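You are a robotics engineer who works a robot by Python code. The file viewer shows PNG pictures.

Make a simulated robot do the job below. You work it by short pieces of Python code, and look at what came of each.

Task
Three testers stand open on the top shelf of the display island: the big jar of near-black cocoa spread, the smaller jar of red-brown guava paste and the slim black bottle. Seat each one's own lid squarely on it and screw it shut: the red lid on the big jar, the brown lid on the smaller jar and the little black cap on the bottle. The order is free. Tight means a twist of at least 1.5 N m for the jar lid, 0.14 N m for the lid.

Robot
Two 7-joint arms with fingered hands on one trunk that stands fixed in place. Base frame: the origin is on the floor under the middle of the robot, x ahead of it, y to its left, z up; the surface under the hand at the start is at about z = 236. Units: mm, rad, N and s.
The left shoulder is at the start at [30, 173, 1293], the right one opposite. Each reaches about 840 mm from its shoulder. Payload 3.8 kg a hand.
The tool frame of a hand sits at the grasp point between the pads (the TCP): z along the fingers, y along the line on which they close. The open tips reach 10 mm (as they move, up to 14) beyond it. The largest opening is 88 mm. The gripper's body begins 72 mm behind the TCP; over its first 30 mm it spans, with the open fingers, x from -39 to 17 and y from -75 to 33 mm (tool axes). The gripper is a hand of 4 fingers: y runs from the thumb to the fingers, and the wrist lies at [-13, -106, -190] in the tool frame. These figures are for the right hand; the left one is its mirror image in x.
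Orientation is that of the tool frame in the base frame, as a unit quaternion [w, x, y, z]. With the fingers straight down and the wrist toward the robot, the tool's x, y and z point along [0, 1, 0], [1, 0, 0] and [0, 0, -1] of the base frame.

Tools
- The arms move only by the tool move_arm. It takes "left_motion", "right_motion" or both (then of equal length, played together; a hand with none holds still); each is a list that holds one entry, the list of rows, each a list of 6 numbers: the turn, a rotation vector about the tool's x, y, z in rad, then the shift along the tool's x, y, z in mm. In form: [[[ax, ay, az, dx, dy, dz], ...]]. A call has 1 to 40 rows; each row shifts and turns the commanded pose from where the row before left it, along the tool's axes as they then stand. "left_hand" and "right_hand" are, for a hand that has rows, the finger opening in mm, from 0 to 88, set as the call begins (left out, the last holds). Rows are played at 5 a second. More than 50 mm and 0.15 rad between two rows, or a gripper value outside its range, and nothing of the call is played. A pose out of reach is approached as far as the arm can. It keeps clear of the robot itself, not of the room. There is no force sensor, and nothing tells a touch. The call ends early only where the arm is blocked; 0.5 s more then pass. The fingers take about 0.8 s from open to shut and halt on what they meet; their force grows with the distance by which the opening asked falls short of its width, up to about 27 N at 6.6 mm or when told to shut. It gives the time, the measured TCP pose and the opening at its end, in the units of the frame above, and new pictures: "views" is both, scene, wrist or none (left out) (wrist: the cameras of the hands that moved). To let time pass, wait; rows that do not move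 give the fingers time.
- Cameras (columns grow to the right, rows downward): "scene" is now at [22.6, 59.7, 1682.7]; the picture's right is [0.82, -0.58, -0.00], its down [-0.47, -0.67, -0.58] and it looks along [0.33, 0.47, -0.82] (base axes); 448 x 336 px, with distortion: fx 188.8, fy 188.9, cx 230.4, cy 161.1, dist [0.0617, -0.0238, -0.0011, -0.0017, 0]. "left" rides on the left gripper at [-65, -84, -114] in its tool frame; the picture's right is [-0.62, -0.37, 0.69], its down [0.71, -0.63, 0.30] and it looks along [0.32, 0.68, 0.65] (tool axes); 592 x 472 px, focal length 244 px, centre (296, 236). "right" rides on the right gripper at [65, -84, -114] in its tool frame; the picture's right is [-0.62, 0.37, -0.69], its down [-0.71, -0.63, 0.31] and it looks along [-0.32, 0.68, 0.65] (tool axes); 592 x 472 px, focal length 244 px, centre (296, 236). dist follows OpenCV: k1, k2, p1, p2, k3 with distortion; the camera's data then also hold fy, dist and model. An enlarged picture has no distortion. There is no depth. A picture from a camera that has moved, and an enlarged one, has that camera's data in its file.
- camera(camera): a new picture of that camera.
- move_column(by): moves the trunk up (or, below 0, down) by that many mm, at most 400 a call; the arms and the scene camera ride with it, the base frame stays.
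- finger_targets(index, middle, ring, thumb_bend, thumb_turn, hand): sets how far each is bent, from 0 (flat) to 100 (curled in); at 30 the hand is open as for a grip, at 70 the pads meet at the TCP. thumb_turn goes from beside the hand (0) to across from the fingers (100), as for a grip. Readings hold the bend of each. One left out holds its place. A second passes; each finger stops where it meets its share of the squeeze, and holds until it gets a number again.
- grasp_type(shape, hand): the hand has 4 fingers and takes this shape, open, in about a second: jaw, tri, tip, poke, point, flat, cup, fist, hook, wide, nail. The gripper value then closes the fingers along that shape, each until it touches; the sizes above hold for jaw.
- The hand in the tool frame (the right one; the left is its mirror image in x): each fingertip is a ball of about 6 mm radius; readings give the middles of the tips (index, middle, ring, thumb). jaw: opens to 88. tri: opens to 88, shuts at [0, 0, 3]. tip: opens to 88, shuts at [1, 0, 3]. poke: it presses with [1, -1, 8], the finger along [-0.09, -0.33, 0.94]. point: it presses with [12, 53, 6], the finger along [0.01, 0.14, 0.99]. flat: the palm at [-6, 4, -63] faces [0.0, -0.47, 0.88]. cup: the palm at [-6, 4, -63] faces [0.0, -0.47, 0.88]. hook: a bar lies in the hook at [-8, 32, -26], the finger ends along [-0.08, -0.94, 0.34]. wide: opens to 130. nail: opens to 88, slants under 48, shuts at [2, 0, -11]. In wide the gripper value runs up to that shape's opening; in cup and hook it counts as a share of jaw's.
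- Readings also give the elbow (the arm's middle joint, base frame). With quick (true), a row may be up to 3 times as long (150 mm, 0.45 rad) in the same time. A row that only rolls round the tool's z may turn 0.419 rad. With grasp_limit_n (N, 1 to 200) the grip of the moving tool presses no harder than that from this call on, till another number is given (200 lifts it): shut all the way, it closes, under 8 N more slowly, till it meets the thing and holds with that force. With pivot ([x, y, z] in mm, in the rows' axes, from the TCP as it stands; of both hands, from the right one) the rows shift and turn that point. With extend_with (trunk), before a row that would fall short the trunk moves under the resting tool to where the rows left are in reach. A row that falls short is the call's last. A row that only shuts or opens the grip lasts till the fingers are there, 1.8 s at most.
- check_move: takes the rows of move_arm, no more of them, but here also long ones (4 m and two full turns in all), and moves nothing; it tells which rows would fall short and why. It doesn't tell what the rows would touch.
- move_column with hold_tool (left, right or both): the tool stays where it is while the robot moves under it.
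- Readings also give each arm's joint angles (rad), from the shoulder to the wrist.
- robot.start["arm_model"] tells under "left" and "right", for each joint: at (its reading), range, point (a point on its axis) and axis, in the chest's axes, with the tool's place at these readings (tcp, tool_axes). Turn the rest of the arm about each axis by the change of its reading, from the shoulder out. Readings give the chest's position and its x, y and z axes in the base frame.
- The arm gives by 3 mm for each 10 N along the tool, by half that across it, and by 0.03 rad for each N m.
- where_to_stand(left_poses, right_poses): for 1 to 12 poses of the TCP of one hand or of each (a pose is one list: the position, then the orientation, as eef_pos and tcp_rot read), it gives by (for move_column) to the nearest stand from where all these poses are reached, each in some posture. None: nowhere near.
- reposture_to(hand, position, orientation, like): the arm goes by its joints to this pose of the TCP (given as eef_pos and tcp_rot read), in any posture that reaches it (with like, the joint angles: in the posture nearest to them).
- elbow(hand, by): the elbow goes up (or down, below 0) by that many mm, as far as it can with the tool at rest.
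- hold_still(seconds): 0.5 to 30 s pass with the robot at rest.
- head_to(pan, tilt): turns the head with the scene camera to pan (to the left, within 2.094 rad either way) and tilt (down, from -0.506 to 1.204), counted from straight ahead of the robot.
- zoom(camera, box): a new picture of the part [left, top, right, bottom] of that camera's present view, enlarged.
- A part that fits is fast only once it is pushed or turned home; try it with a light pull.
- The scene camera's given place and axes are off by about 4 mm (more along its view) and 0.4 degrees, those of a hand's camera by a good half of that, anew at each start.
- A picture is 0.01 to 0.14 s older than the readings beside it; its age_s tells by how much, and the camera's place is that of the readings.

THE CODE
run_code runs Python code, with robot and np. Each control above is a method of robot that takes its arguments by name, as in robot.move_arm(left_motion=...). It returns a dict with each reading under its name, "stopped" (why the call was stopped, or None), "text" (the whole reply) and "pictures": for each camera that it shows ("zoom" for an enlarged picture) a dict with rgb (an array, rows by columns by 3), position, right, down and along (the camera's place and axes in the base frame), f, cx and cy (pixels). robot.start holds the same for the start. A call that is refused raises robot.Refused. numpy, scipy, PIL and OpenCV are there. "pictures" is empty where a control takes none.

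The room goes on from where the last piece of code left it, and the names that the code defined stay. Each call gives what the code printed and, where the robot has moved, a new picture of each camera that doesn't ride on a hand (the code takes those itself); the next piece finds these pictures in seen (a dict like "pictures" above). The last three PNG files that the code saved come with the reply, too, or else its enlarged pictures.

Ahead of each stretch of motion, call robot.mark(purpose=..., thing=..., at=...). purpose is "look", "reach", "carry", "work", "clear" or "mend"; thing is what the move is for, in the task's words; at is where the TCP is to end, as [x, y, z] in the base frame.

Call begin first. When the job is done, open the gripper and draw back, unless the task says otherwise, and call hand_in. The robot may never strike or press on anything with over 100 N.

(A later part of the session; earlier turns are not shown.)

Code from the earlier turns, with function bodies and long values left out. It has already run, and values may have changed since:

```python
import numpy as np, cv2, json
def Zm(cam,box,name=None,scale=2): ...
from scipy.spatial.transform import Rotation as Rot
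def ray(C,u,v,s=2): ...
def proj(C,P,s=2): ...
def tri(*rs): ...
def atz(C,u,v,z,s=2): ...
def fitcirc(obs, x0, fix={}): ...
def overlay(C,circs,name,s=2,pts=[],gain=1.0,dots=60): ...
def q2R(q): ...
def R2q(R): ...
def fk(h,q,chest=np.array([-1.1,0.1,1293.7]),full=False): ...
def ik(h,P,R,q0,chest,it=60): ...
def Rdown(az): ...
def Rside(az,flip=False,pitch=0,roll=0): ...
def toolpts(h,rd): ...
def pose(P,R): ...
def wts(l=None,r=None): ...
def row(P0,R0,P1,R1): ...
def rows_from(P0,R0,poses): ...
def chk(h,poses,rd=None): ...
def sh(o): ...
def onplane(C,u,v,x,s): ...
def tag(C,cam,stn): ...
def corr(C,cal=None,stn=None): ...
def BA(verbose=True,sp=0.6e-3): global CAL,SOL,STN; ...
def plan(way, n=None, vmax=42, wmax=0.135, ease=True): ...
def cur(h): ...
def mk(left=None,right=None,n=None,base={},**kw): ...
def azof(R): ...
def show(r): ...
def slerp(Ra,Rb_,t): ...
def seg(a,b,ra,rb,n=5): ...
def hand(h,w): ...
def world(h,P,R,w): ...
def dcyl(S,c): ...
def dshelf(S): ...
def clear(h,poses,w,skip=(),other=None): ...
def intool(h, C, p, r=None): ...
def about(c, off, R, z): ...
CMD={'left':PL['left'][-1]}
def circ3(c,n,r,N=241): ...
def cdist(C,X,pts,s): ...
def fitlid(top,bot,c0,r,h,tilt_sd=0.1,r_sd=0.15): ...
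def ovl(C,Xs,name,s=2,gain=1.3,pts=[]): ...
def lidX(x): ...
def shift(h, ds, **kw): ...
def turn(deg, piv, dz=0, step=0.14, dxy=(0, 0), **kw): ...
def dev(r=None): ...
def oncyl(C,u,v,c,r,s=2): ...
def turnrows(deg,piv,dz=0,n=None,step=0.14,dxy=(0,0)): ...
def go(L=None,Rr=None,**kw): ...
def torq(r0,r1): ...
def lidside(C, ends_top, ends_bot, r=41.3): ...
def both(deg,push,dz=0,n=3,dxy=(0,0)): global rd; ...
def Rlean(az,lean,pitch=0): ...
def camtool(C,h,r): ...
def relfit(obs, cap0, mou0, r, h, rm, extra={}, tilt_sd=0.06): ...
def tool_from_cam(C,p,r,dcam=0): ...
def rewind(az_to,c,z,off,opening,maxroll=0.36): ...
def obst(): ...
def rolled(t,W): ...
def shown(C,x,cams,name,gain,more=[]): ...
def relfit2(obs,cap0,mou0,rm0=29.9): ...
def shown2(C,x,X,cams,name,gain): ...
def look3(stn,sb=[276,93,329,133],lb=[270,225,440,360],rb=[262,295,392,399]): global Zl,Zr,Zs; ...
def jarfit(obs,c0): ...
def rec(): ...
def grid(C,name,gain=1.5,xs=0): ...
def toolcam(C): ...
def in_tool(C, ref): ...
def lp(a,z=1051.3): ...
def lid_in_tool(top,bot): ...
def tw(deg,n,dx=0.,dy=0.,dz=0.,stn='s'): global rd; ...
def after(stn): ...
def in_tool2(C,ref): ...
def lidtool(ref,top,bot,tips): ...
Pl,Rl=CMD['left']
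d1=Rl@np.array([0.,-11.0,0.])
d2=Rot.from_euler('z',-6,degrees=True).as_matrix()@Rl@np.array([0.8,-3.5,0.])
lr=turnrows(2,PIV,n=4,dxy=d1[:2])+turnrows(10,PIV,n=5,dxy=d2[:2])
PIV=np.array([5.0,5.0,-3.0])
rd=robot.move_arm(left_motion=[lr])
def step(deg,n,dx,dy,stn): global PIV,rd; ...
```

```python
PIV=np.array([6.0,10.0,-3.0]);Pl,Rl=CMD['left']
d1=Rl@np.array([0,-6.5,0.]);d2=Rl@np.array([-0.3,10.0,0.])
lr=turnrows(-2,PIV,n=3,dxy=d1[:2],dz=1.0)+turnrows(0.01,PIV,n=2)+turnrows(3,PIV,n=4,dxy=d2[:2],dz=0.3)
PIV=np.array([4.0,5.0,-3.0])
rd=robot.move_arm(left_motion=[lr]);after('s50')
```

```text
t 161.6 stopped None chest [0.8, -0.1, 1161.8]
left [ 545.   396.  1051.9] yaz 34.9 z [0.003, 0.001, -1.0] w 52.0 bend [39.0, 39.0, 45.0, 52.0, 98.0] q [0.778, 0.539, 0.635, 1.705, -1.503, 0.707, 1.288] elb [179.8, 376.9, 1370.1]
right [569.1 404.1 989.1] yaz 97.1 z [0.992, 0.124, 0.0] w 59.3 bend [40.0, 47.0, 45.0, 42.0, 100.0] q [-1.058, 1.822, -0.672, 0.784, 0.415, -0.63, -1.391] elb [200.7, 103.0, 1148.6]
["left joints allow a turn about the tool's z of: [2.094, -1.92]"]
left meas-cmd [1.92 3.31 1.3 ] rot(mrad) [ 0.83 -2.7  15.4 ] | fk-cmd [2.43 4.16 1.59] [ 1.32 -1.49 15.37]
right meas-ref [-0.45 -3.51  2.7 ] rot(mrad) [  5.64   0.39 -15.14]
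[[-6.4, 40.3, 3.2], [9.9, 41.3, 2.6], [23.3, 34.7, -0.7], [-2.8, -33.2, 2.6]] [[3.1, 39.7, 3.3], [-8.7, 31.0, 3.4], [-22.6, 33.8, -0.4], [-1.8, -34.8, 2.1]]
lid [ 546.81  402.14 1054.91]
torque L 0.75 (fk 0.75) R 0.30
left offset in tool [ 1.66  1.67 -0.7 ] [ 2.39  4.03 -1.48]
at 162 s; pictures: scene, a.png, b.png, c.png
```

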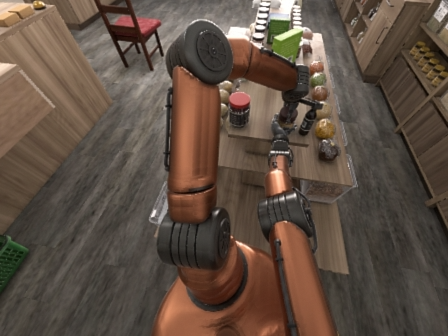

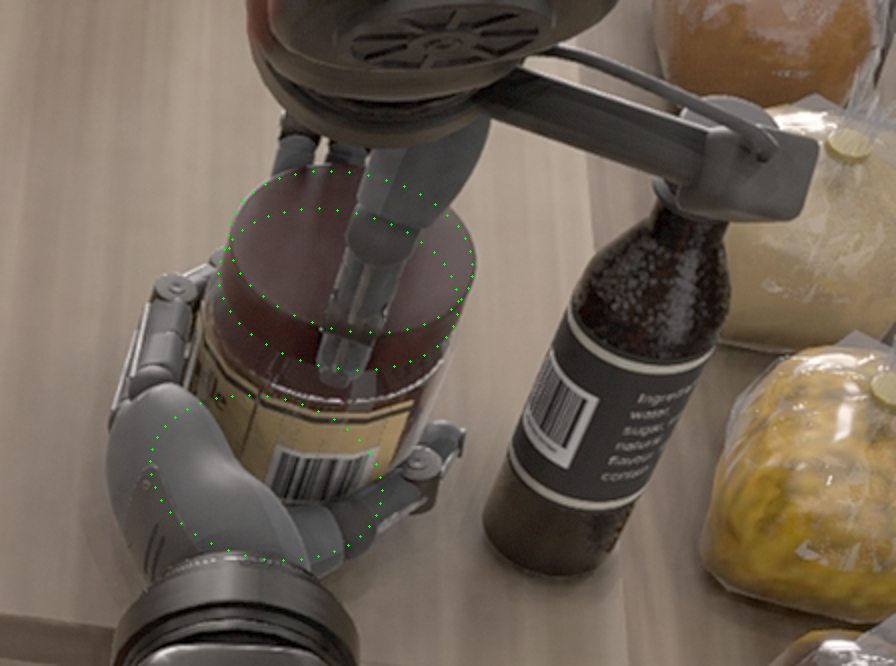

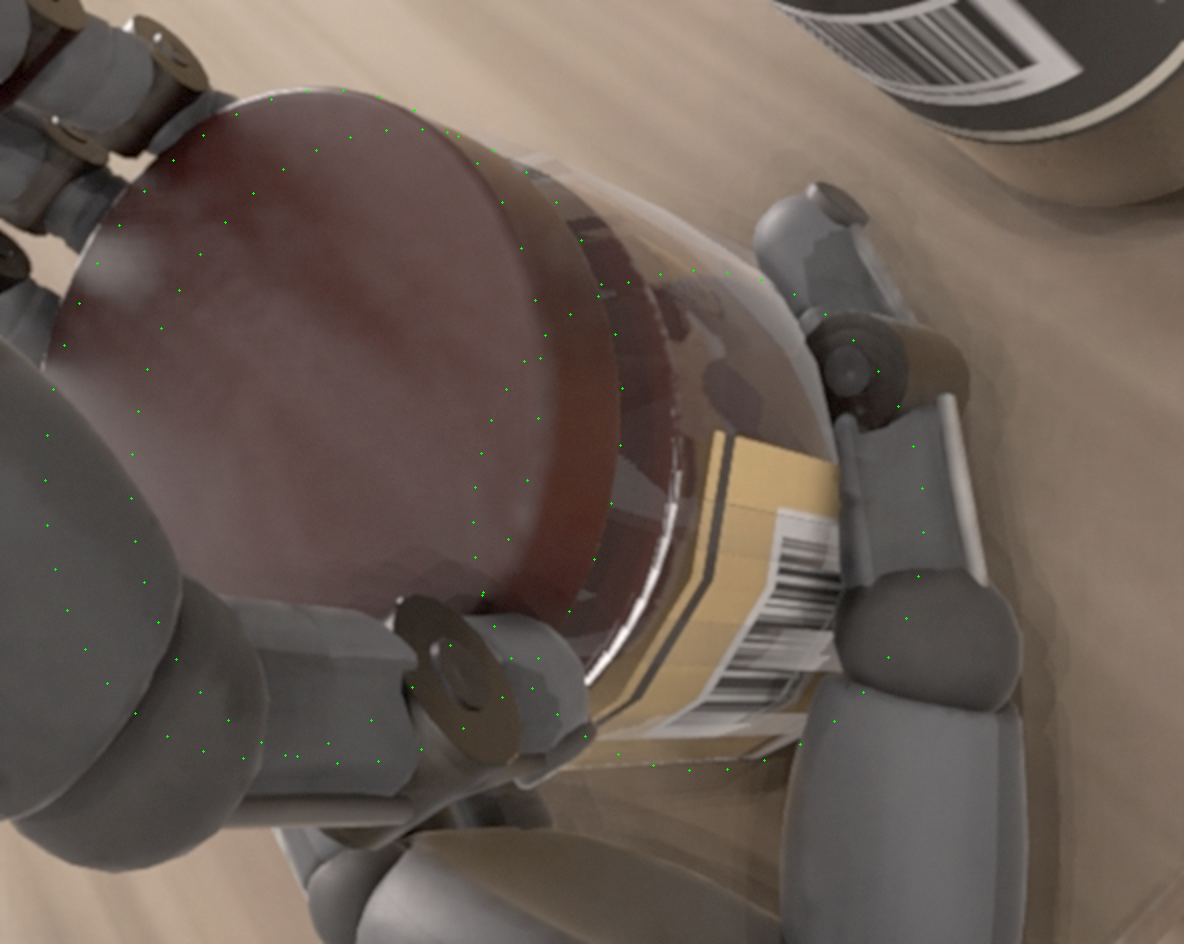

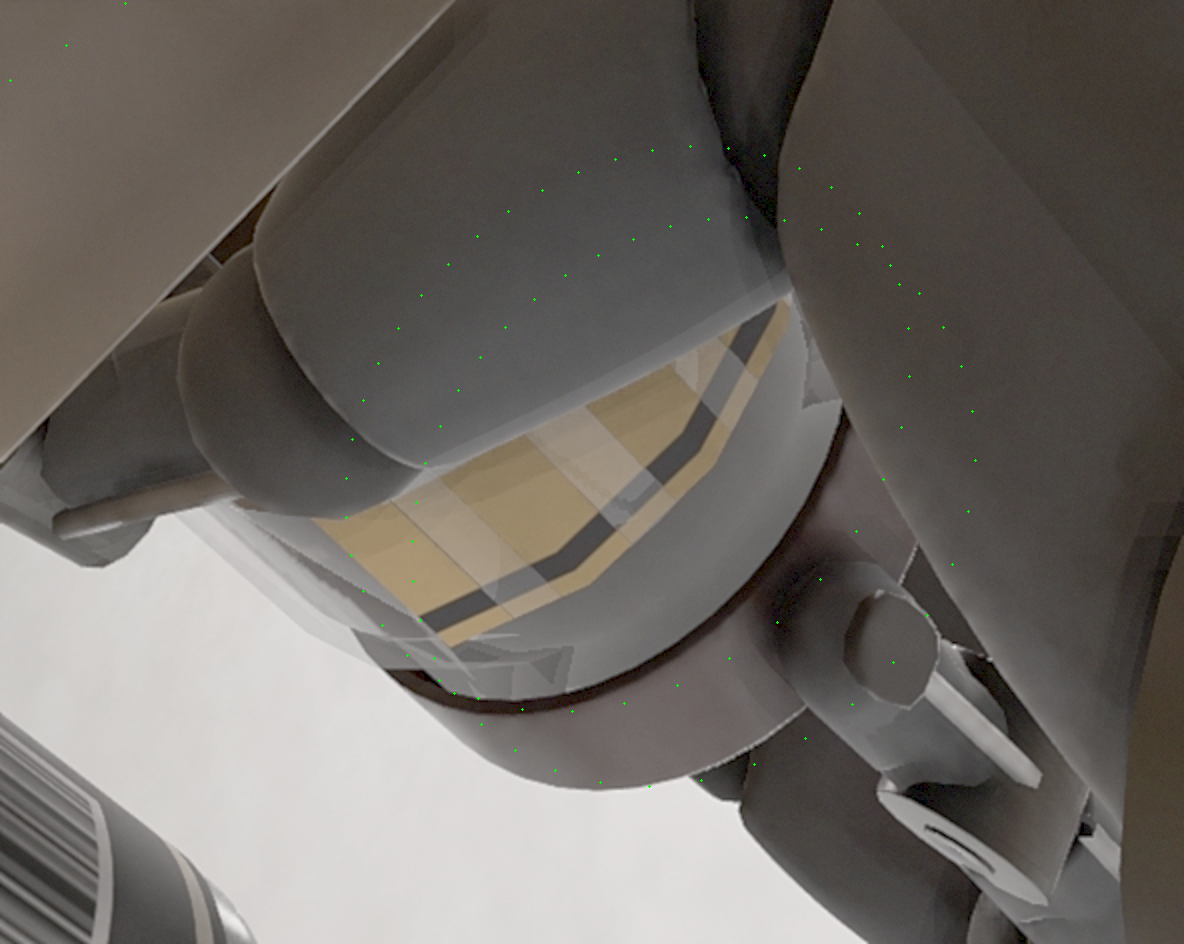

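```python
import inspect
robot.mark(purpose='work',thing='brown lid on the smaller jar',at=[545,396,1052])
step(9,3,-0.7,0,'s70')
```

```text
t 162.6 stopped None chest [0.9, -0.3, 1161.7]
left [ 544.6  396.7 1052.2] yaz 27.0 z [0.004, -0.0, -1.0] w 52.6 bend [39.0, 39.0, 45.0, 52.0, 98.0] q [0.836, 0.532, 0.665, 1.709, -1.449, 0.613, 1.105] elb [173.2, 384.1, 1366.8]
right [568.2 402.1 987.7] yaz 96.2 z [0.994, 0.109, 0.0] w 59.1 bend [40.0, 47.0, 44.0, 42.0, 100.0] q [-1.063, 1.824, -0.672, 0.784, 0.454, -0.627, -1.421] elb [199.2, 103.9, 1149.2]
["left joints allow a turn about the tool's z of: [1.92, -2.094]"]
left meas-cmd [2.77 3.72 1.6 ] rot(mrad) [-0.46 -4.45 34.6 ] | fk-cmd [2.88 4.66 1.42] [ 0.84 -2.88 33.81]
right meas-ref [-1.35 -5.51  1.3 ] rot(mrad) [  4.23   0.3  -30.67]
[[-6.4, 40.3, 3.2], [9.4, 39.6, 3.0], [23.3, 34.7, -0.7], [-4.0, -33.3, 3.7]] [[4.1, 38.8, 4.5], [-10.5, 32.4, 3.6], [-22.4, 35.3, 0.3], [-2.2, -34.9, 1.9]]
lid [ 546.77  403.43 1055.21]
torque L 1.39 (fk 1.36) R 0.82
left offset in tool [ 1.85  2.37 -1.  ] [ 3.16  4.28 -1.31]
at 163 s; pictures: scene, a.png, b.png, c.png
```

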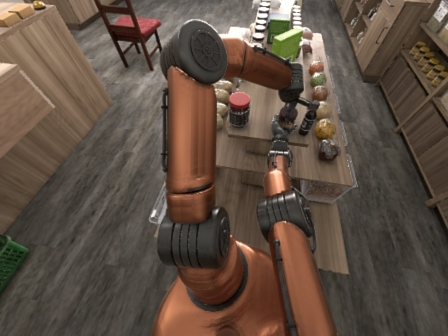

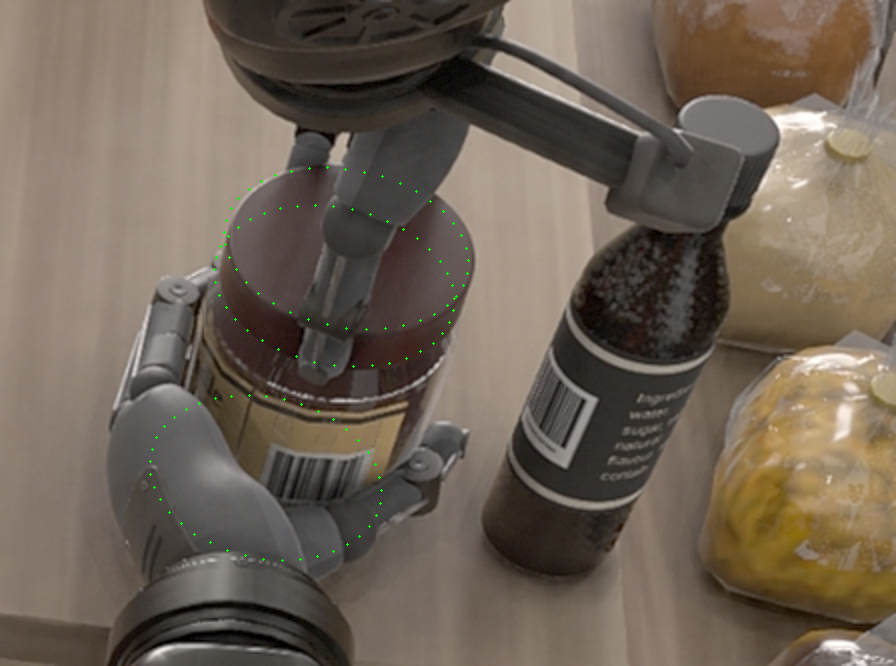

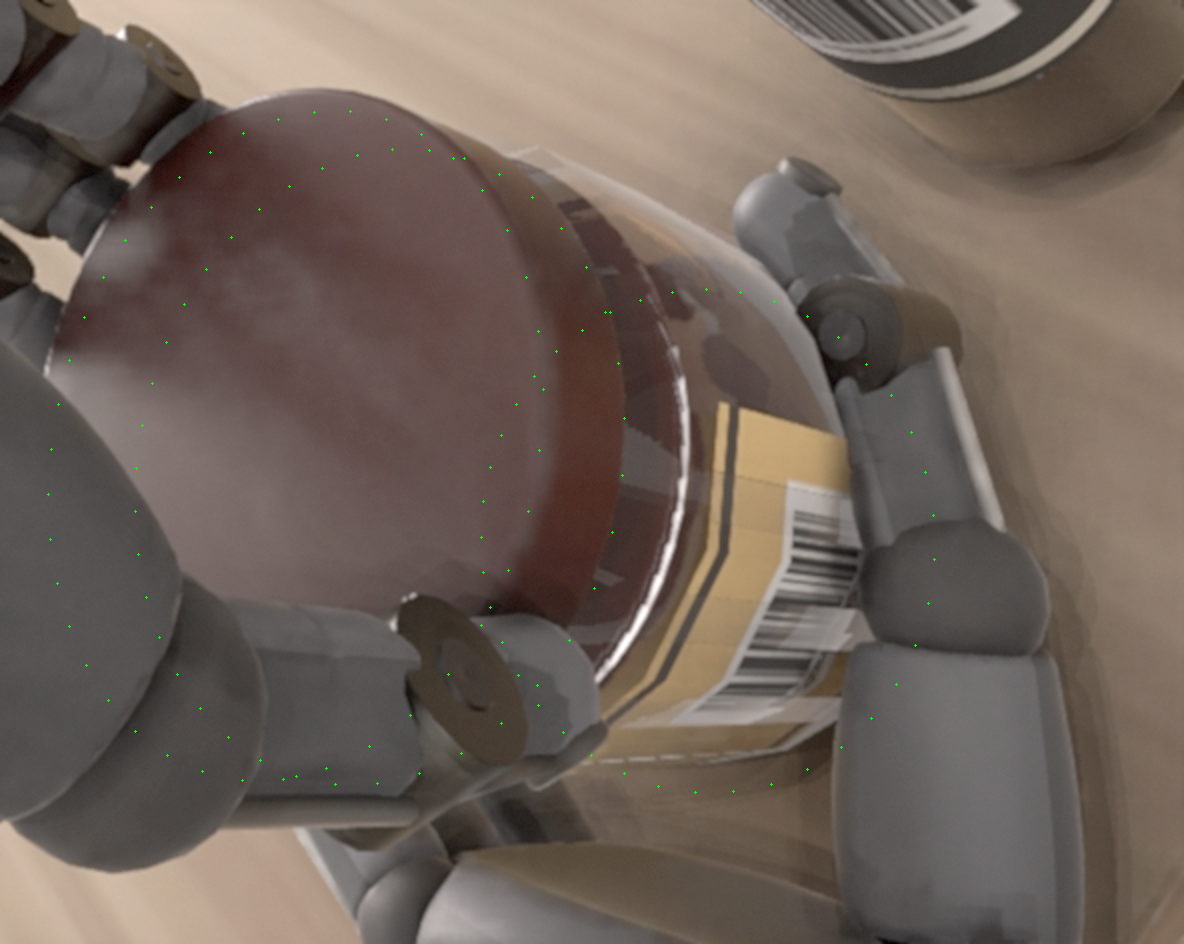

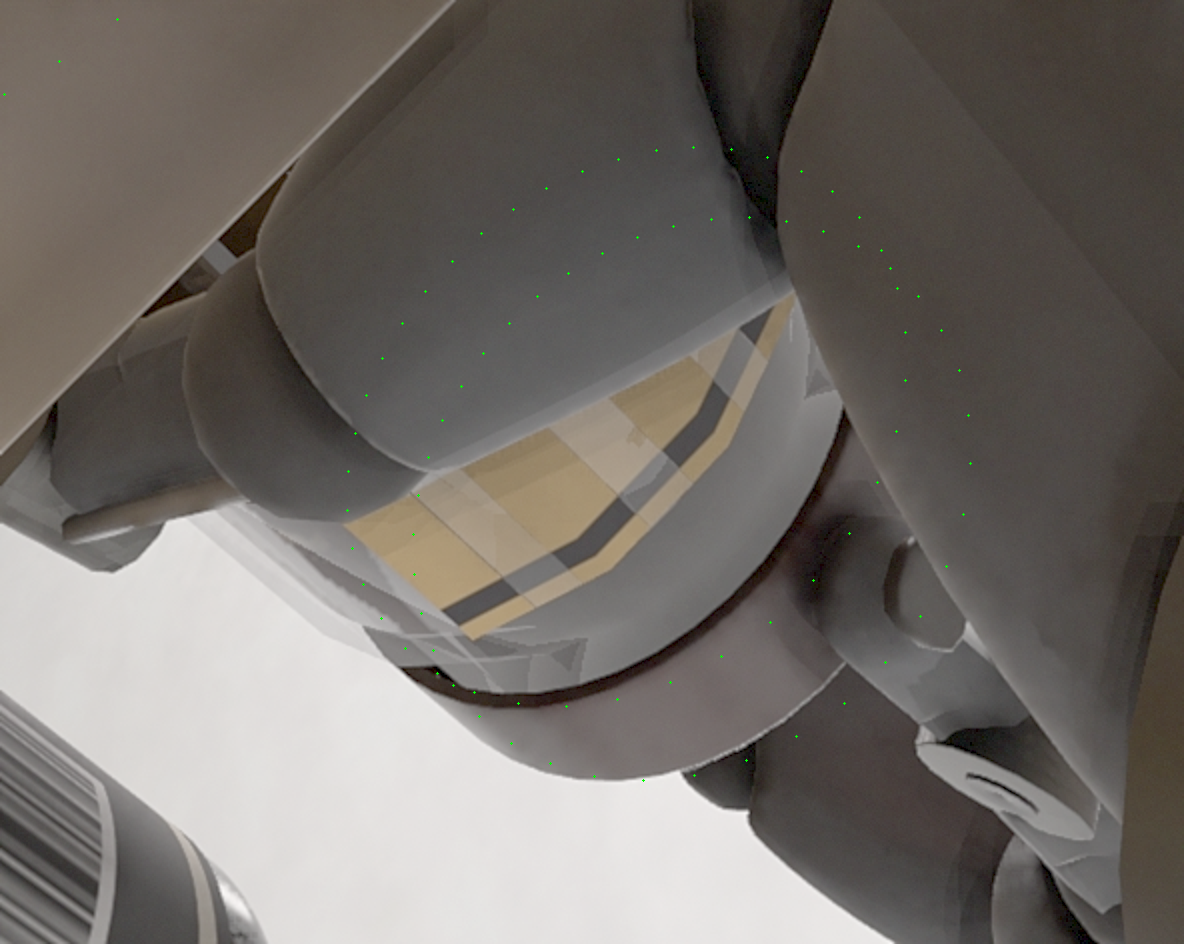

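```python
step(3.5,2,0.0,0,'s71')
```

```text
t 163.3 stopped None chest [1.1, -0.3, 1161.8]
left [ 544.3  396.6 1052.5] yaz 23.7 z [0.005, -0.003, -1.0] w 52.6 bend [39.0, 39.0, 45.0, 52.0, 99.0] q [0.862, 0.532, 0.682, 1.707, -1.412, 0.578, 1.016] elb [168.2, 383.4, 1364.7]
right [568.  401.8 987.7] yaz 96.1 z [0.994, 0.106, 0.0] w 59.1 bend [40.0, 47.0, 45.0, 42.0, 100.0] q [-1.066, 1.822, -0.672, 0.789, 0.456, -0.627, -1.422] elb [198.6, 103.4, 1147.8]
["left joints allow a turn about the tool's z of: [1.92, -2.094]"]
left meas-cmd [3.05 3.2  1.9 ] rot(mrad) [-3.38 -4.96 38.03] | fk-cmd [3.48 4.02 1.8 ] [-2.45 -4.49 37.92]
right meas-ref [-1.55 -5.81  1.3 ] rot(mrad) [  4.23   0.3  -33.49]
[[-6.4, 40.3, 3.2], [9.4, 39.6, 3.0], [23.3, 34.7, -0.7], [-4.0, -33.3, 3.7]] [[3.7, 37.6, 3.8], [-10.5, 32.4, 3.6], [-23.8, 34.1, -0.6], [-2.2, -34.9, 1.9]]
lid [ 546.86  403.2  1055.49]
torque L 1.50 (fk 1.50) R 0.92
left offset in tool [ 1.39  2.31 -1.3 ] [ 2.57  4.39 -1.7 ]
at 163 s; pictures: scene, a.png, b.png, c.png
```

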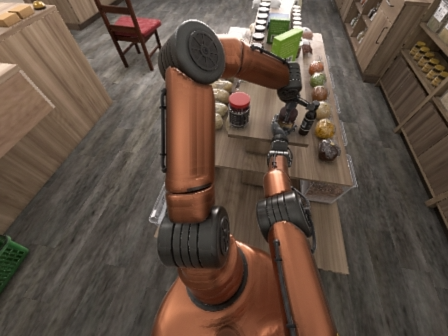

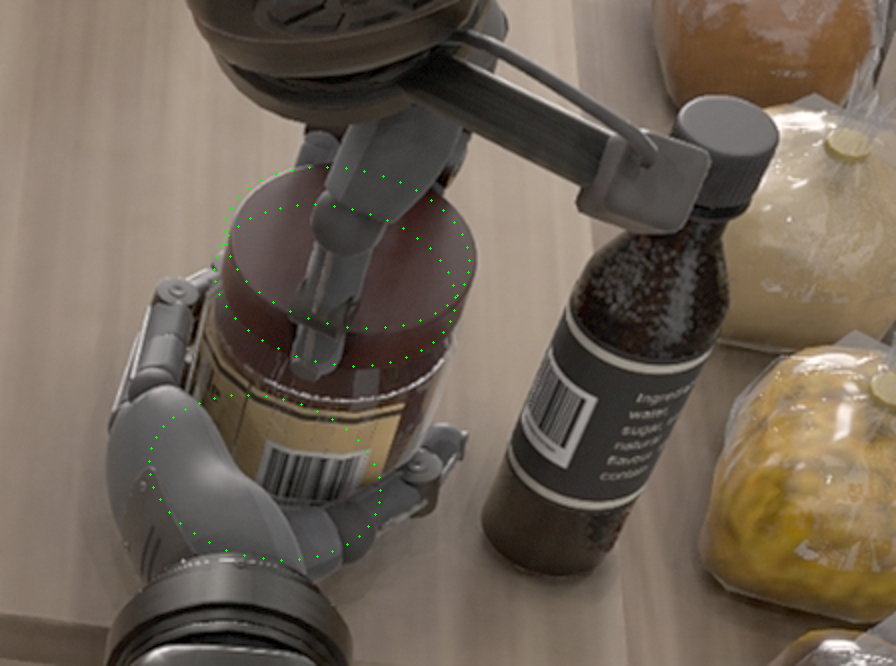

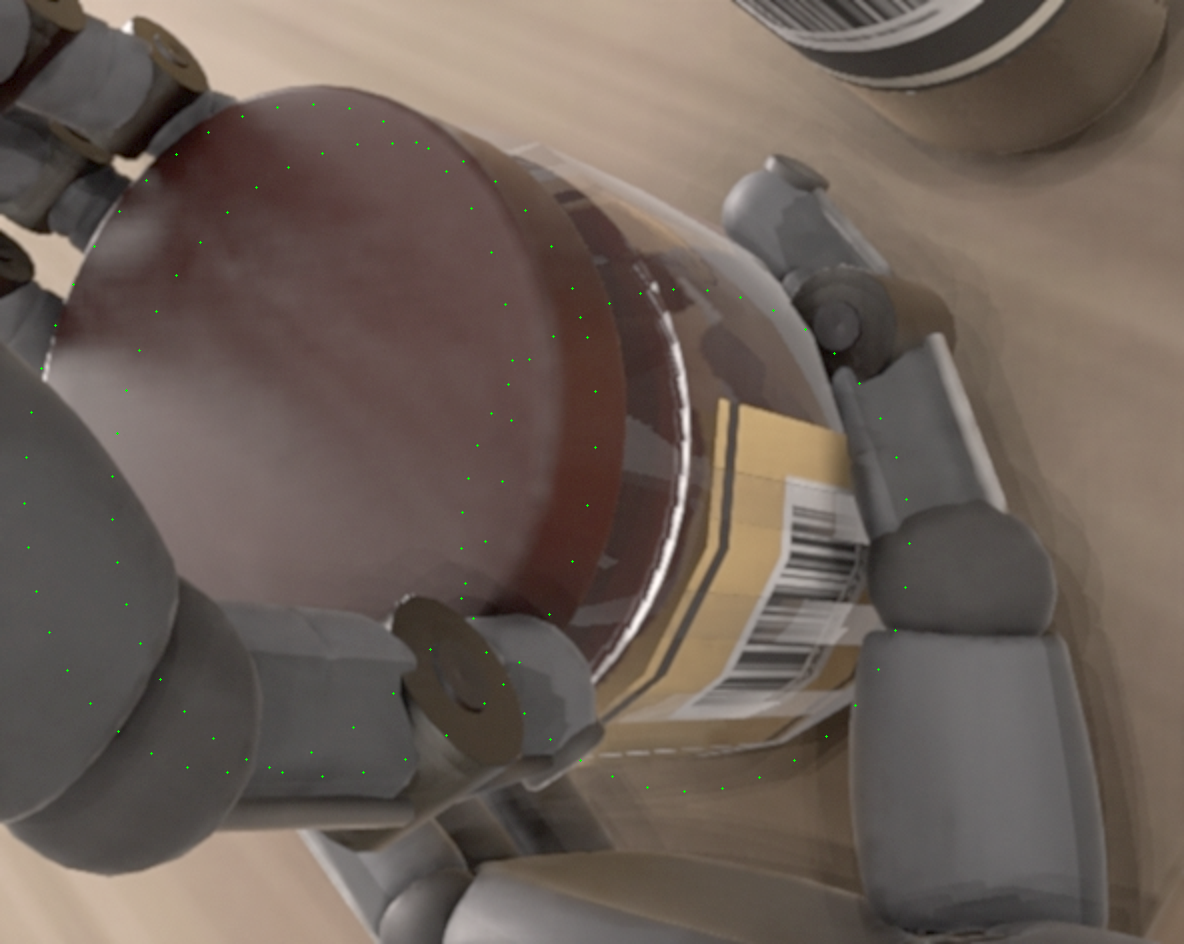

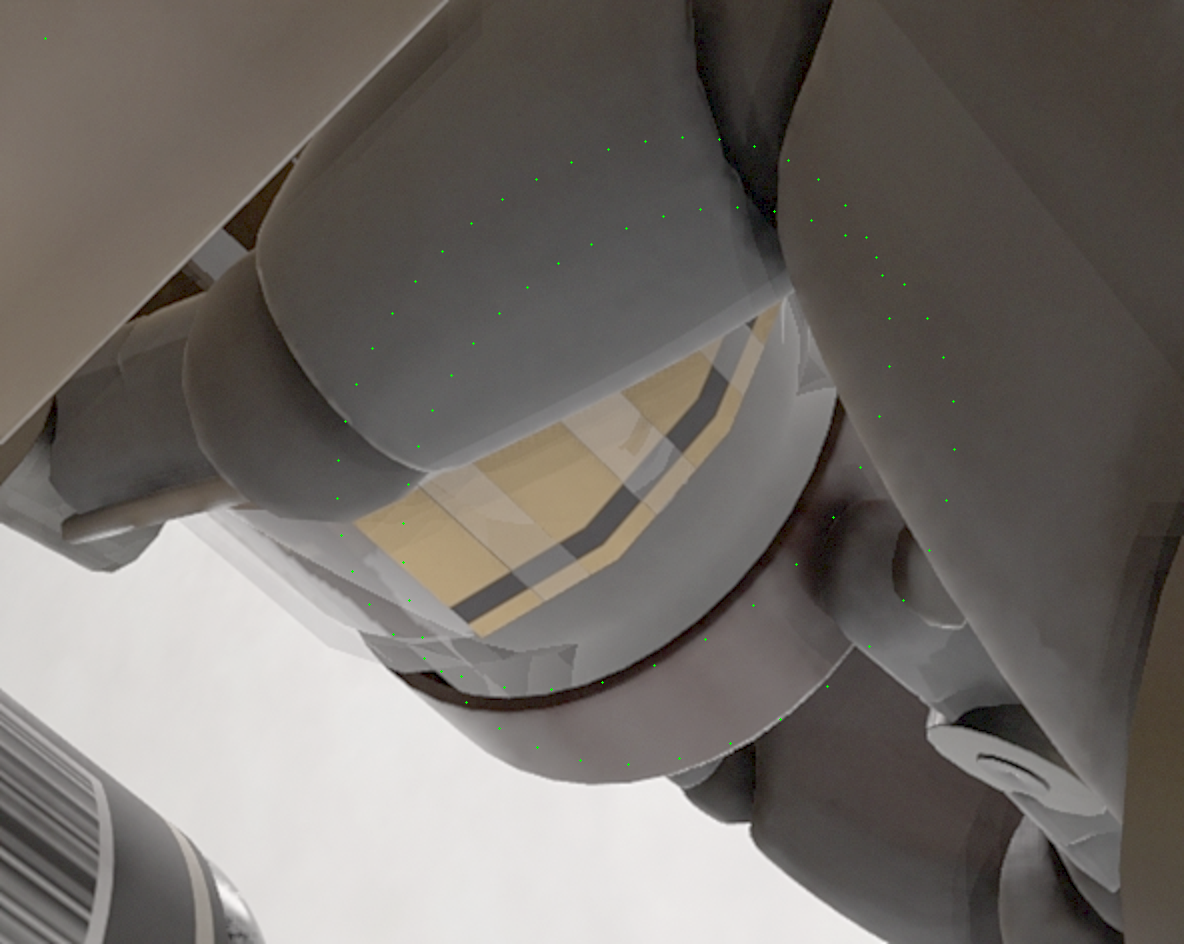

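```python
step(3.5,2,-0.5,0,'s72')
```

```text
t 164.2 stopped None chest [1.2, -0.4, 1161.8]
left [ 543.9  398.6 1053.2] yaz 20.0 z [0.008, 0.001, -1.0] w 52.6 bend [39.0, 39.0, 45.0, 52.0, 99.0] q [0.89, 0.534, 0.702, 1.705, -1.379, 0.545, 0.92] elb [164.7, 386.2, 1365.0]
right [568.3 401.9 987.5] yaz 96.2 z [0.994, 0.109, 0.0] w 59.1 bend [41.0, 47.0, 45.0, 42.0, 100.0] q [-1.065, 1.822, -0.672, 0.787, 0.45, -0.623, -1.419] elb [198.6, 103.4, 1147.8]
["left joints allow a turn about the tool's z of: [1.745, -2.269]"]
left meas-cmd [3.03 5.22 2.6 ] rot(mrad) [ 1.33 -8.38 34.21] | fk-cmd [3.98 4.41 2.14] [ 2.06 -8.23 35.96]
right meas-ref [-1.25 -5.71  1.1 ] rot(mrad) [  1.41   0.1  -30.67]
[[-6.4, 40.3, 3.2], [9.9, 40.9, 2.8], [23.3, 34.7, -0.7], [-3.3, -32.7, 2.7]] [[3.9, 36.7, 3.3], [-10.5, 32.4, 3.6], [-23.8, 34.1, -0.6], [-2.2, -34.9, 1.9]]
lid [ 546.87  405.   1056.23]
torque L 1.37 (fk 1.43) R 0.82
left offset in tool [ 3.44  2.9  -1.98] [ 3.05  4.82 -2.  ]
at 164 s; pictures: scene, a.png, b.png, c.png
```

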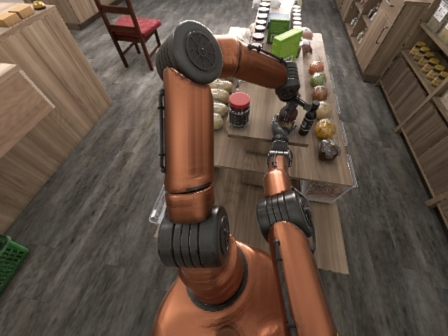

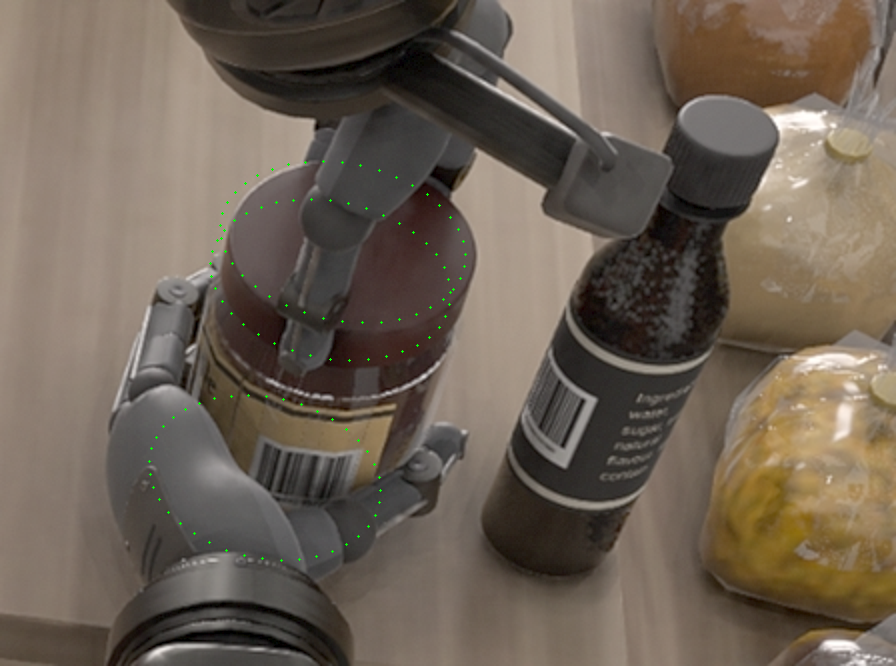

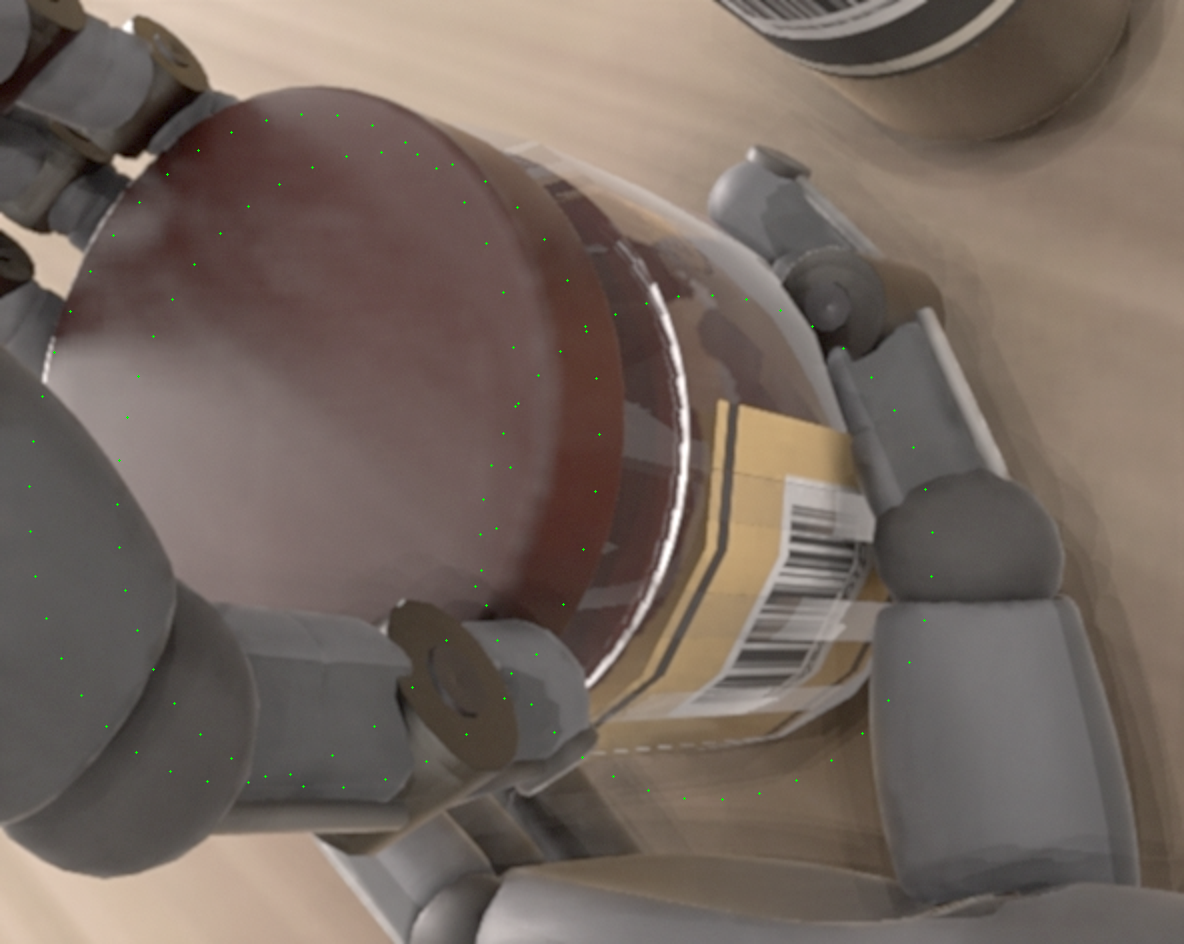

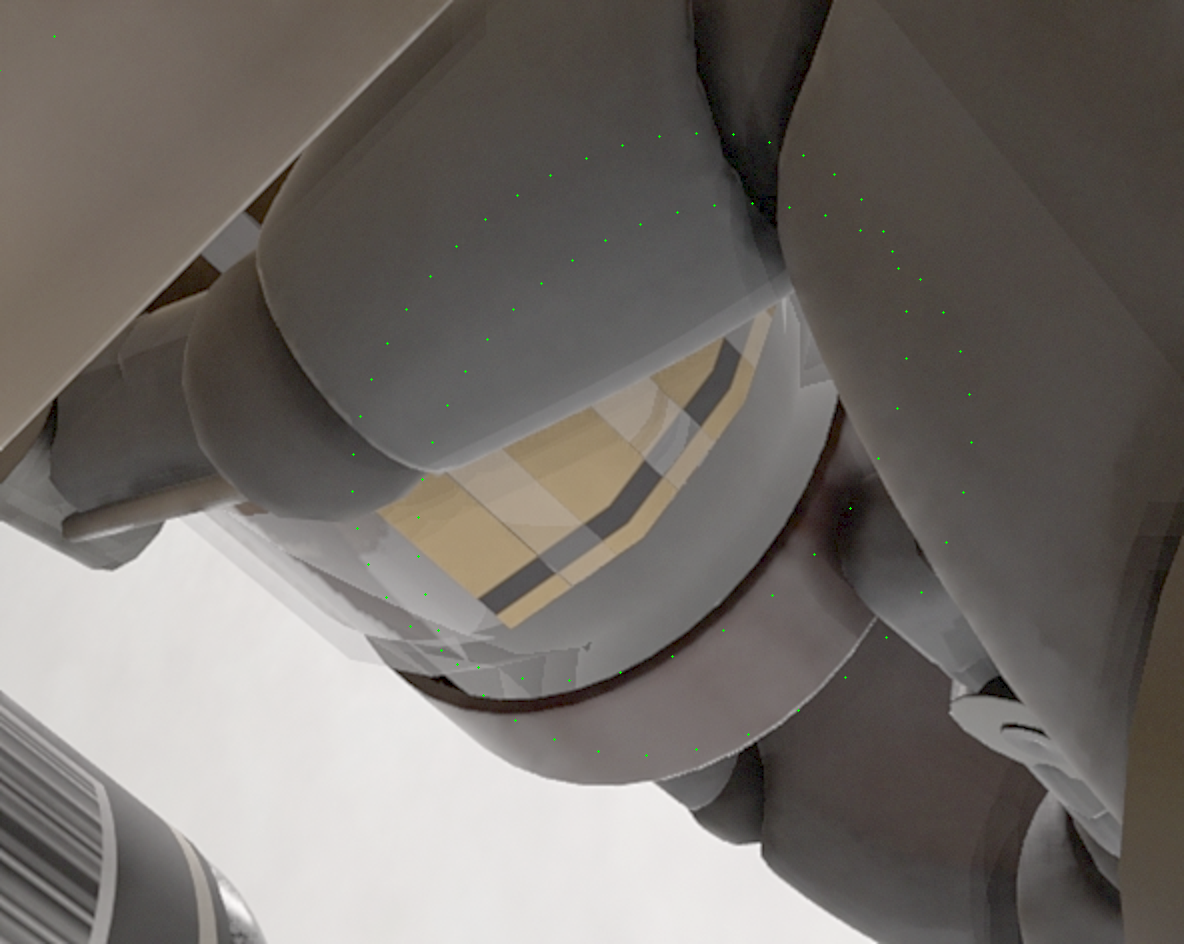

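```python
Pl,Rl=CMD['left'];Pr,Rr_=CMD['right']
pv=np.array([6.,10.,-3.]);c=Pl+Rl@pv
L=[];Rr=[]
for a,dzl,dzr in [(0,-2.5,-0.8),(1.75,-3.3,-1.6),(3.5,-3.8,-2.4)]:
    Ri=Rot.from_euler('z',-a,degrees=True).as_matrix()@Rl
    L.append((c-Ri@pv+[0,0,dzl],Ri));Rr.append((Pr+[0,0,dzr],Rr_))
rd=go(L,Rr);after('s73')
```

```text
t 165.3 stopped None chest [-0.4, -0.1, 1162.3]
left [ 543.6  399.  1051.9] yaz 16.6 z [0.015, 0.004, -1.0] w 52.5 bend [39.0, 39.0, 45.0, 52.0, 99.0] q [0.922, 0.541, 0.726, 1.702, -1.342, 0.511, 0.82] elb [162.5, 394.0, 1364.9]
right [569.8 402.6 987.3] yaz 96.1 z [0.994, 0.106, -0.003] w 59.4 bend [41.0, 47.0, 45.0, 42.0, 100.0] q [-1.061, 1.827, -0.672, 0.777, 0.457, -0.62, -1.428] elb [197.1, 102.5, 1146.9]
["left joints allow a turn about the tool's z of: [1.745, -2.269]", "right joints allow a turn about the tool's z of: [0.349, -0.873]"]
left meas-cmd [3.25 5.14 5.1 ] rot(mrad) [  3.36 -15.25  36.49] | fk-cmd [3.26 4.47 5.61] [  2.2  -15.52  34.39]
right meas-ref [ 0.25 -5.01  3.3 ] rot(mrad) [  1.21   2.92 -33.49]
[[-6.1, 40.6, 3.1], [9.9, 40.9, 2.8], [23.3, 34.7, -0.7], [-3.3, -32.7, 2.7]] [[3.1, 37.2, 3.7], [-10.5, 32.4, 3.6], [-23.8, 34.1, -0.6], [-1.8, -34.8, 1.0]]
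lid [ 546.92  405.21 1054.97]
torque L 1.45 (fk 1.38) R 0.92
left offset in tool [ 3.46  2.93 -4.46] [ 3.59  4.03 -5.45]
at 165 s; pictures: scene, a.png, b.png, c.png
```

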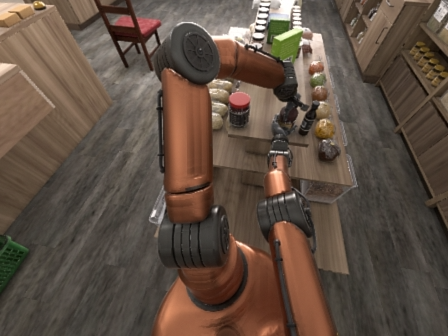

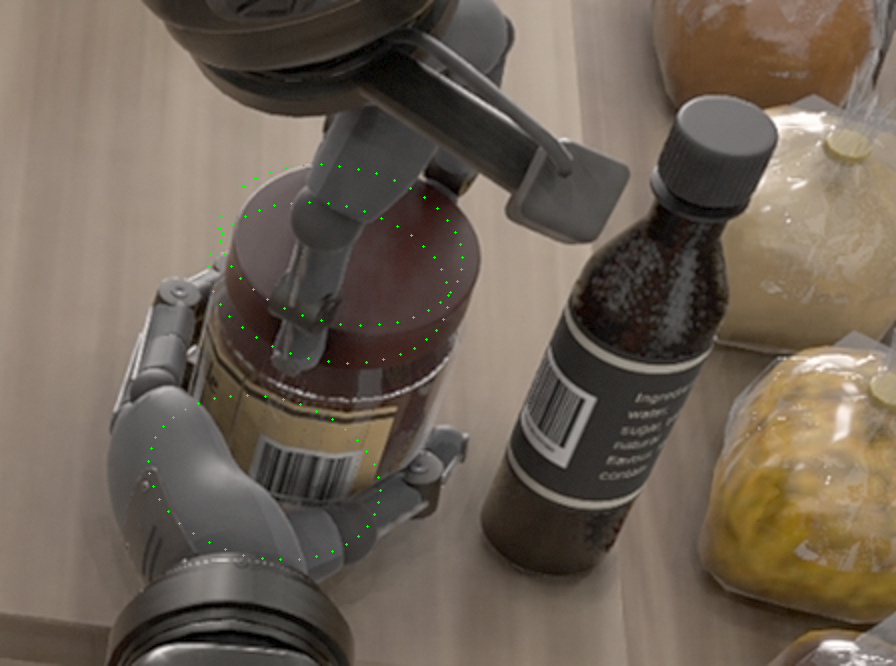

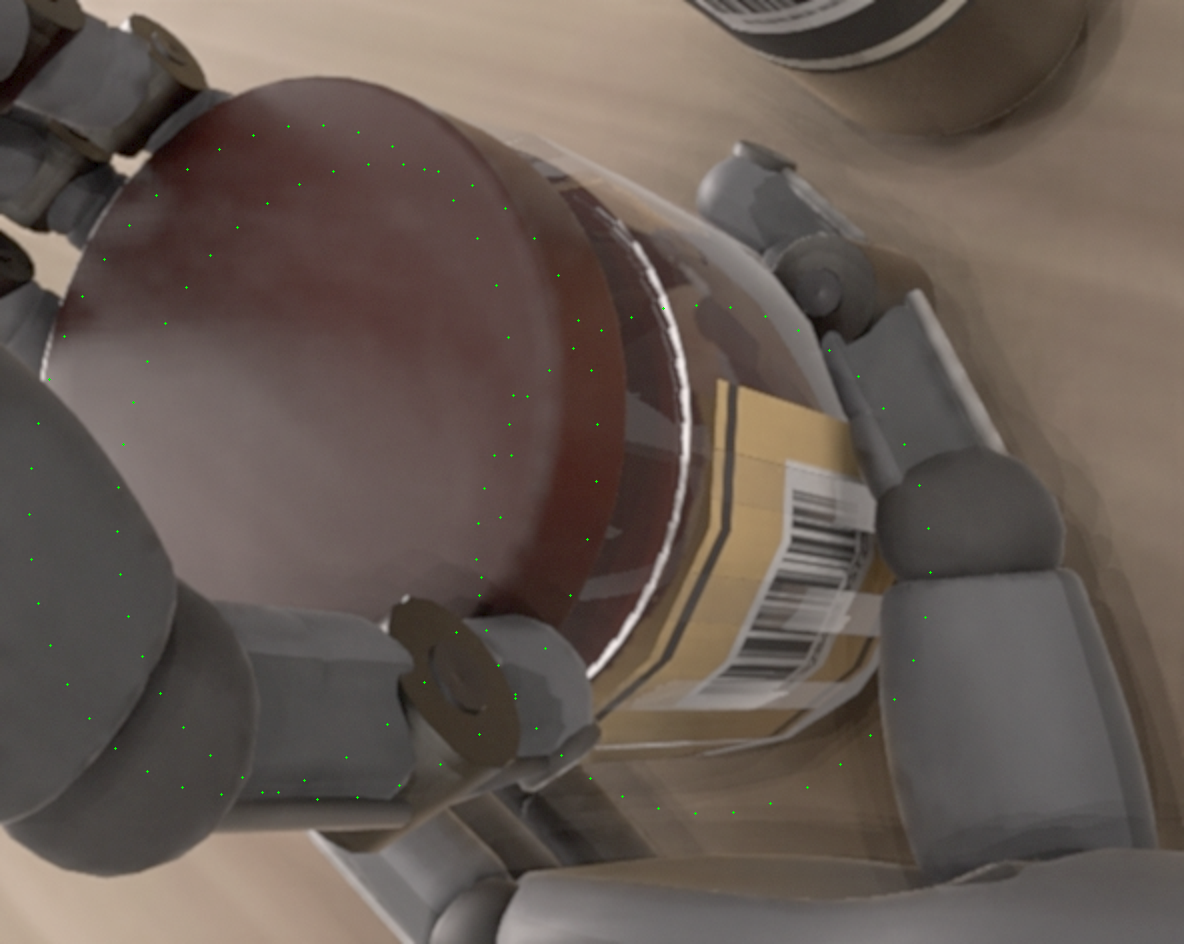

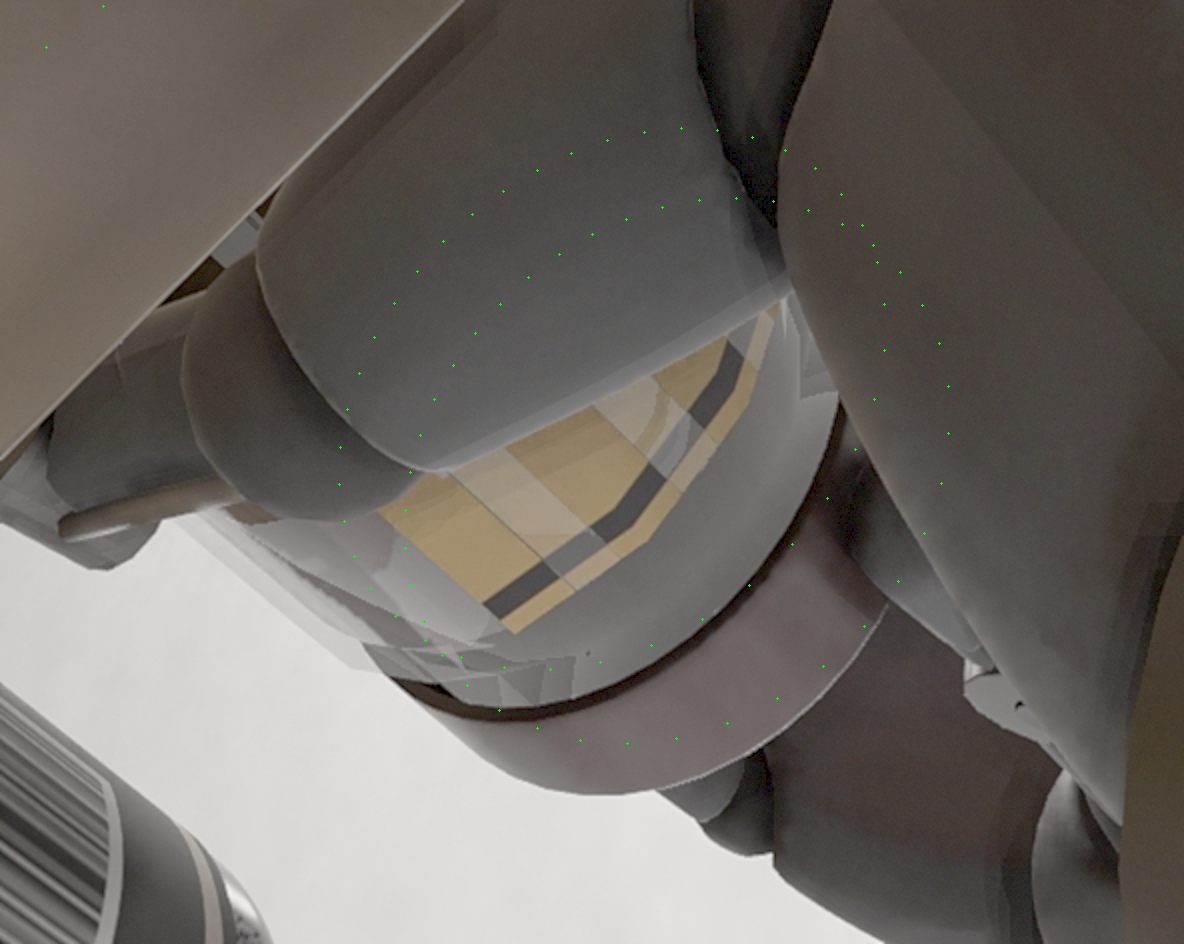

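```python
step(2.5,1,1.4,0,'s74')
```

```text
t 166.1 stopped None chest [-0.3, -0.0, 1162.3]
left [ 543.2  401.1 1052.8] yaz 13.7 z [0.018, 0.001, -1.0] w 51.0 bend [38.0, 39.0, 46.0, 52.0, 100.0] q [0.96, 0.553, 0.757, 1.689, -1.29, 0.497, 0.71] elb [161.1, 396.3, 1358.4]
right [570.1 402.9 986.9] yaz 96.6 z [0.993, 0.116, -0.003] w 58.5 bend [41.0, 47.0, 45.0, 43.0, 100.0] q [-1.058, 1.826, -0.672, 0.78, 0.436, -0.623, -1.407] elb [198.9, 104.1, 1145.9]
["left joints allow a turn about the tool's z of: [1.745, -2.269]"]
left meas-cmd [3.53 5.51 6.  ] rot(mrad) [  0.51 -18.42  30.15] | fk-cmd [3.06 7.01 4.72] [  0.79 -15.17  31.22]
right meas-ref [ 0.55 -4.71  2.9 ] rot(mrad) [  2.62   3.02 -23.61]
[[-9.9, 41.4, 2.6], [8.9, 39.1, 2.8], [21.7, 33.4, -0.6], [7.7, -31.9, 1.3]] [[2.8, 37.2, 3.7], [-10.5, 32.4, 3.6], [-23.8, 34.1, -0.6], [-1.8, -34.8, 1.0]]
lid [ 546.82  407.14 1055.87]
torque L 1.24 (fk 1.27) R 0.59
left offset in tool [ 3.88  3.14 -5.36] [ 6.28  4.25 -4.57]
at 166 s; pictures: scene, a.png, b.png, c.png
```

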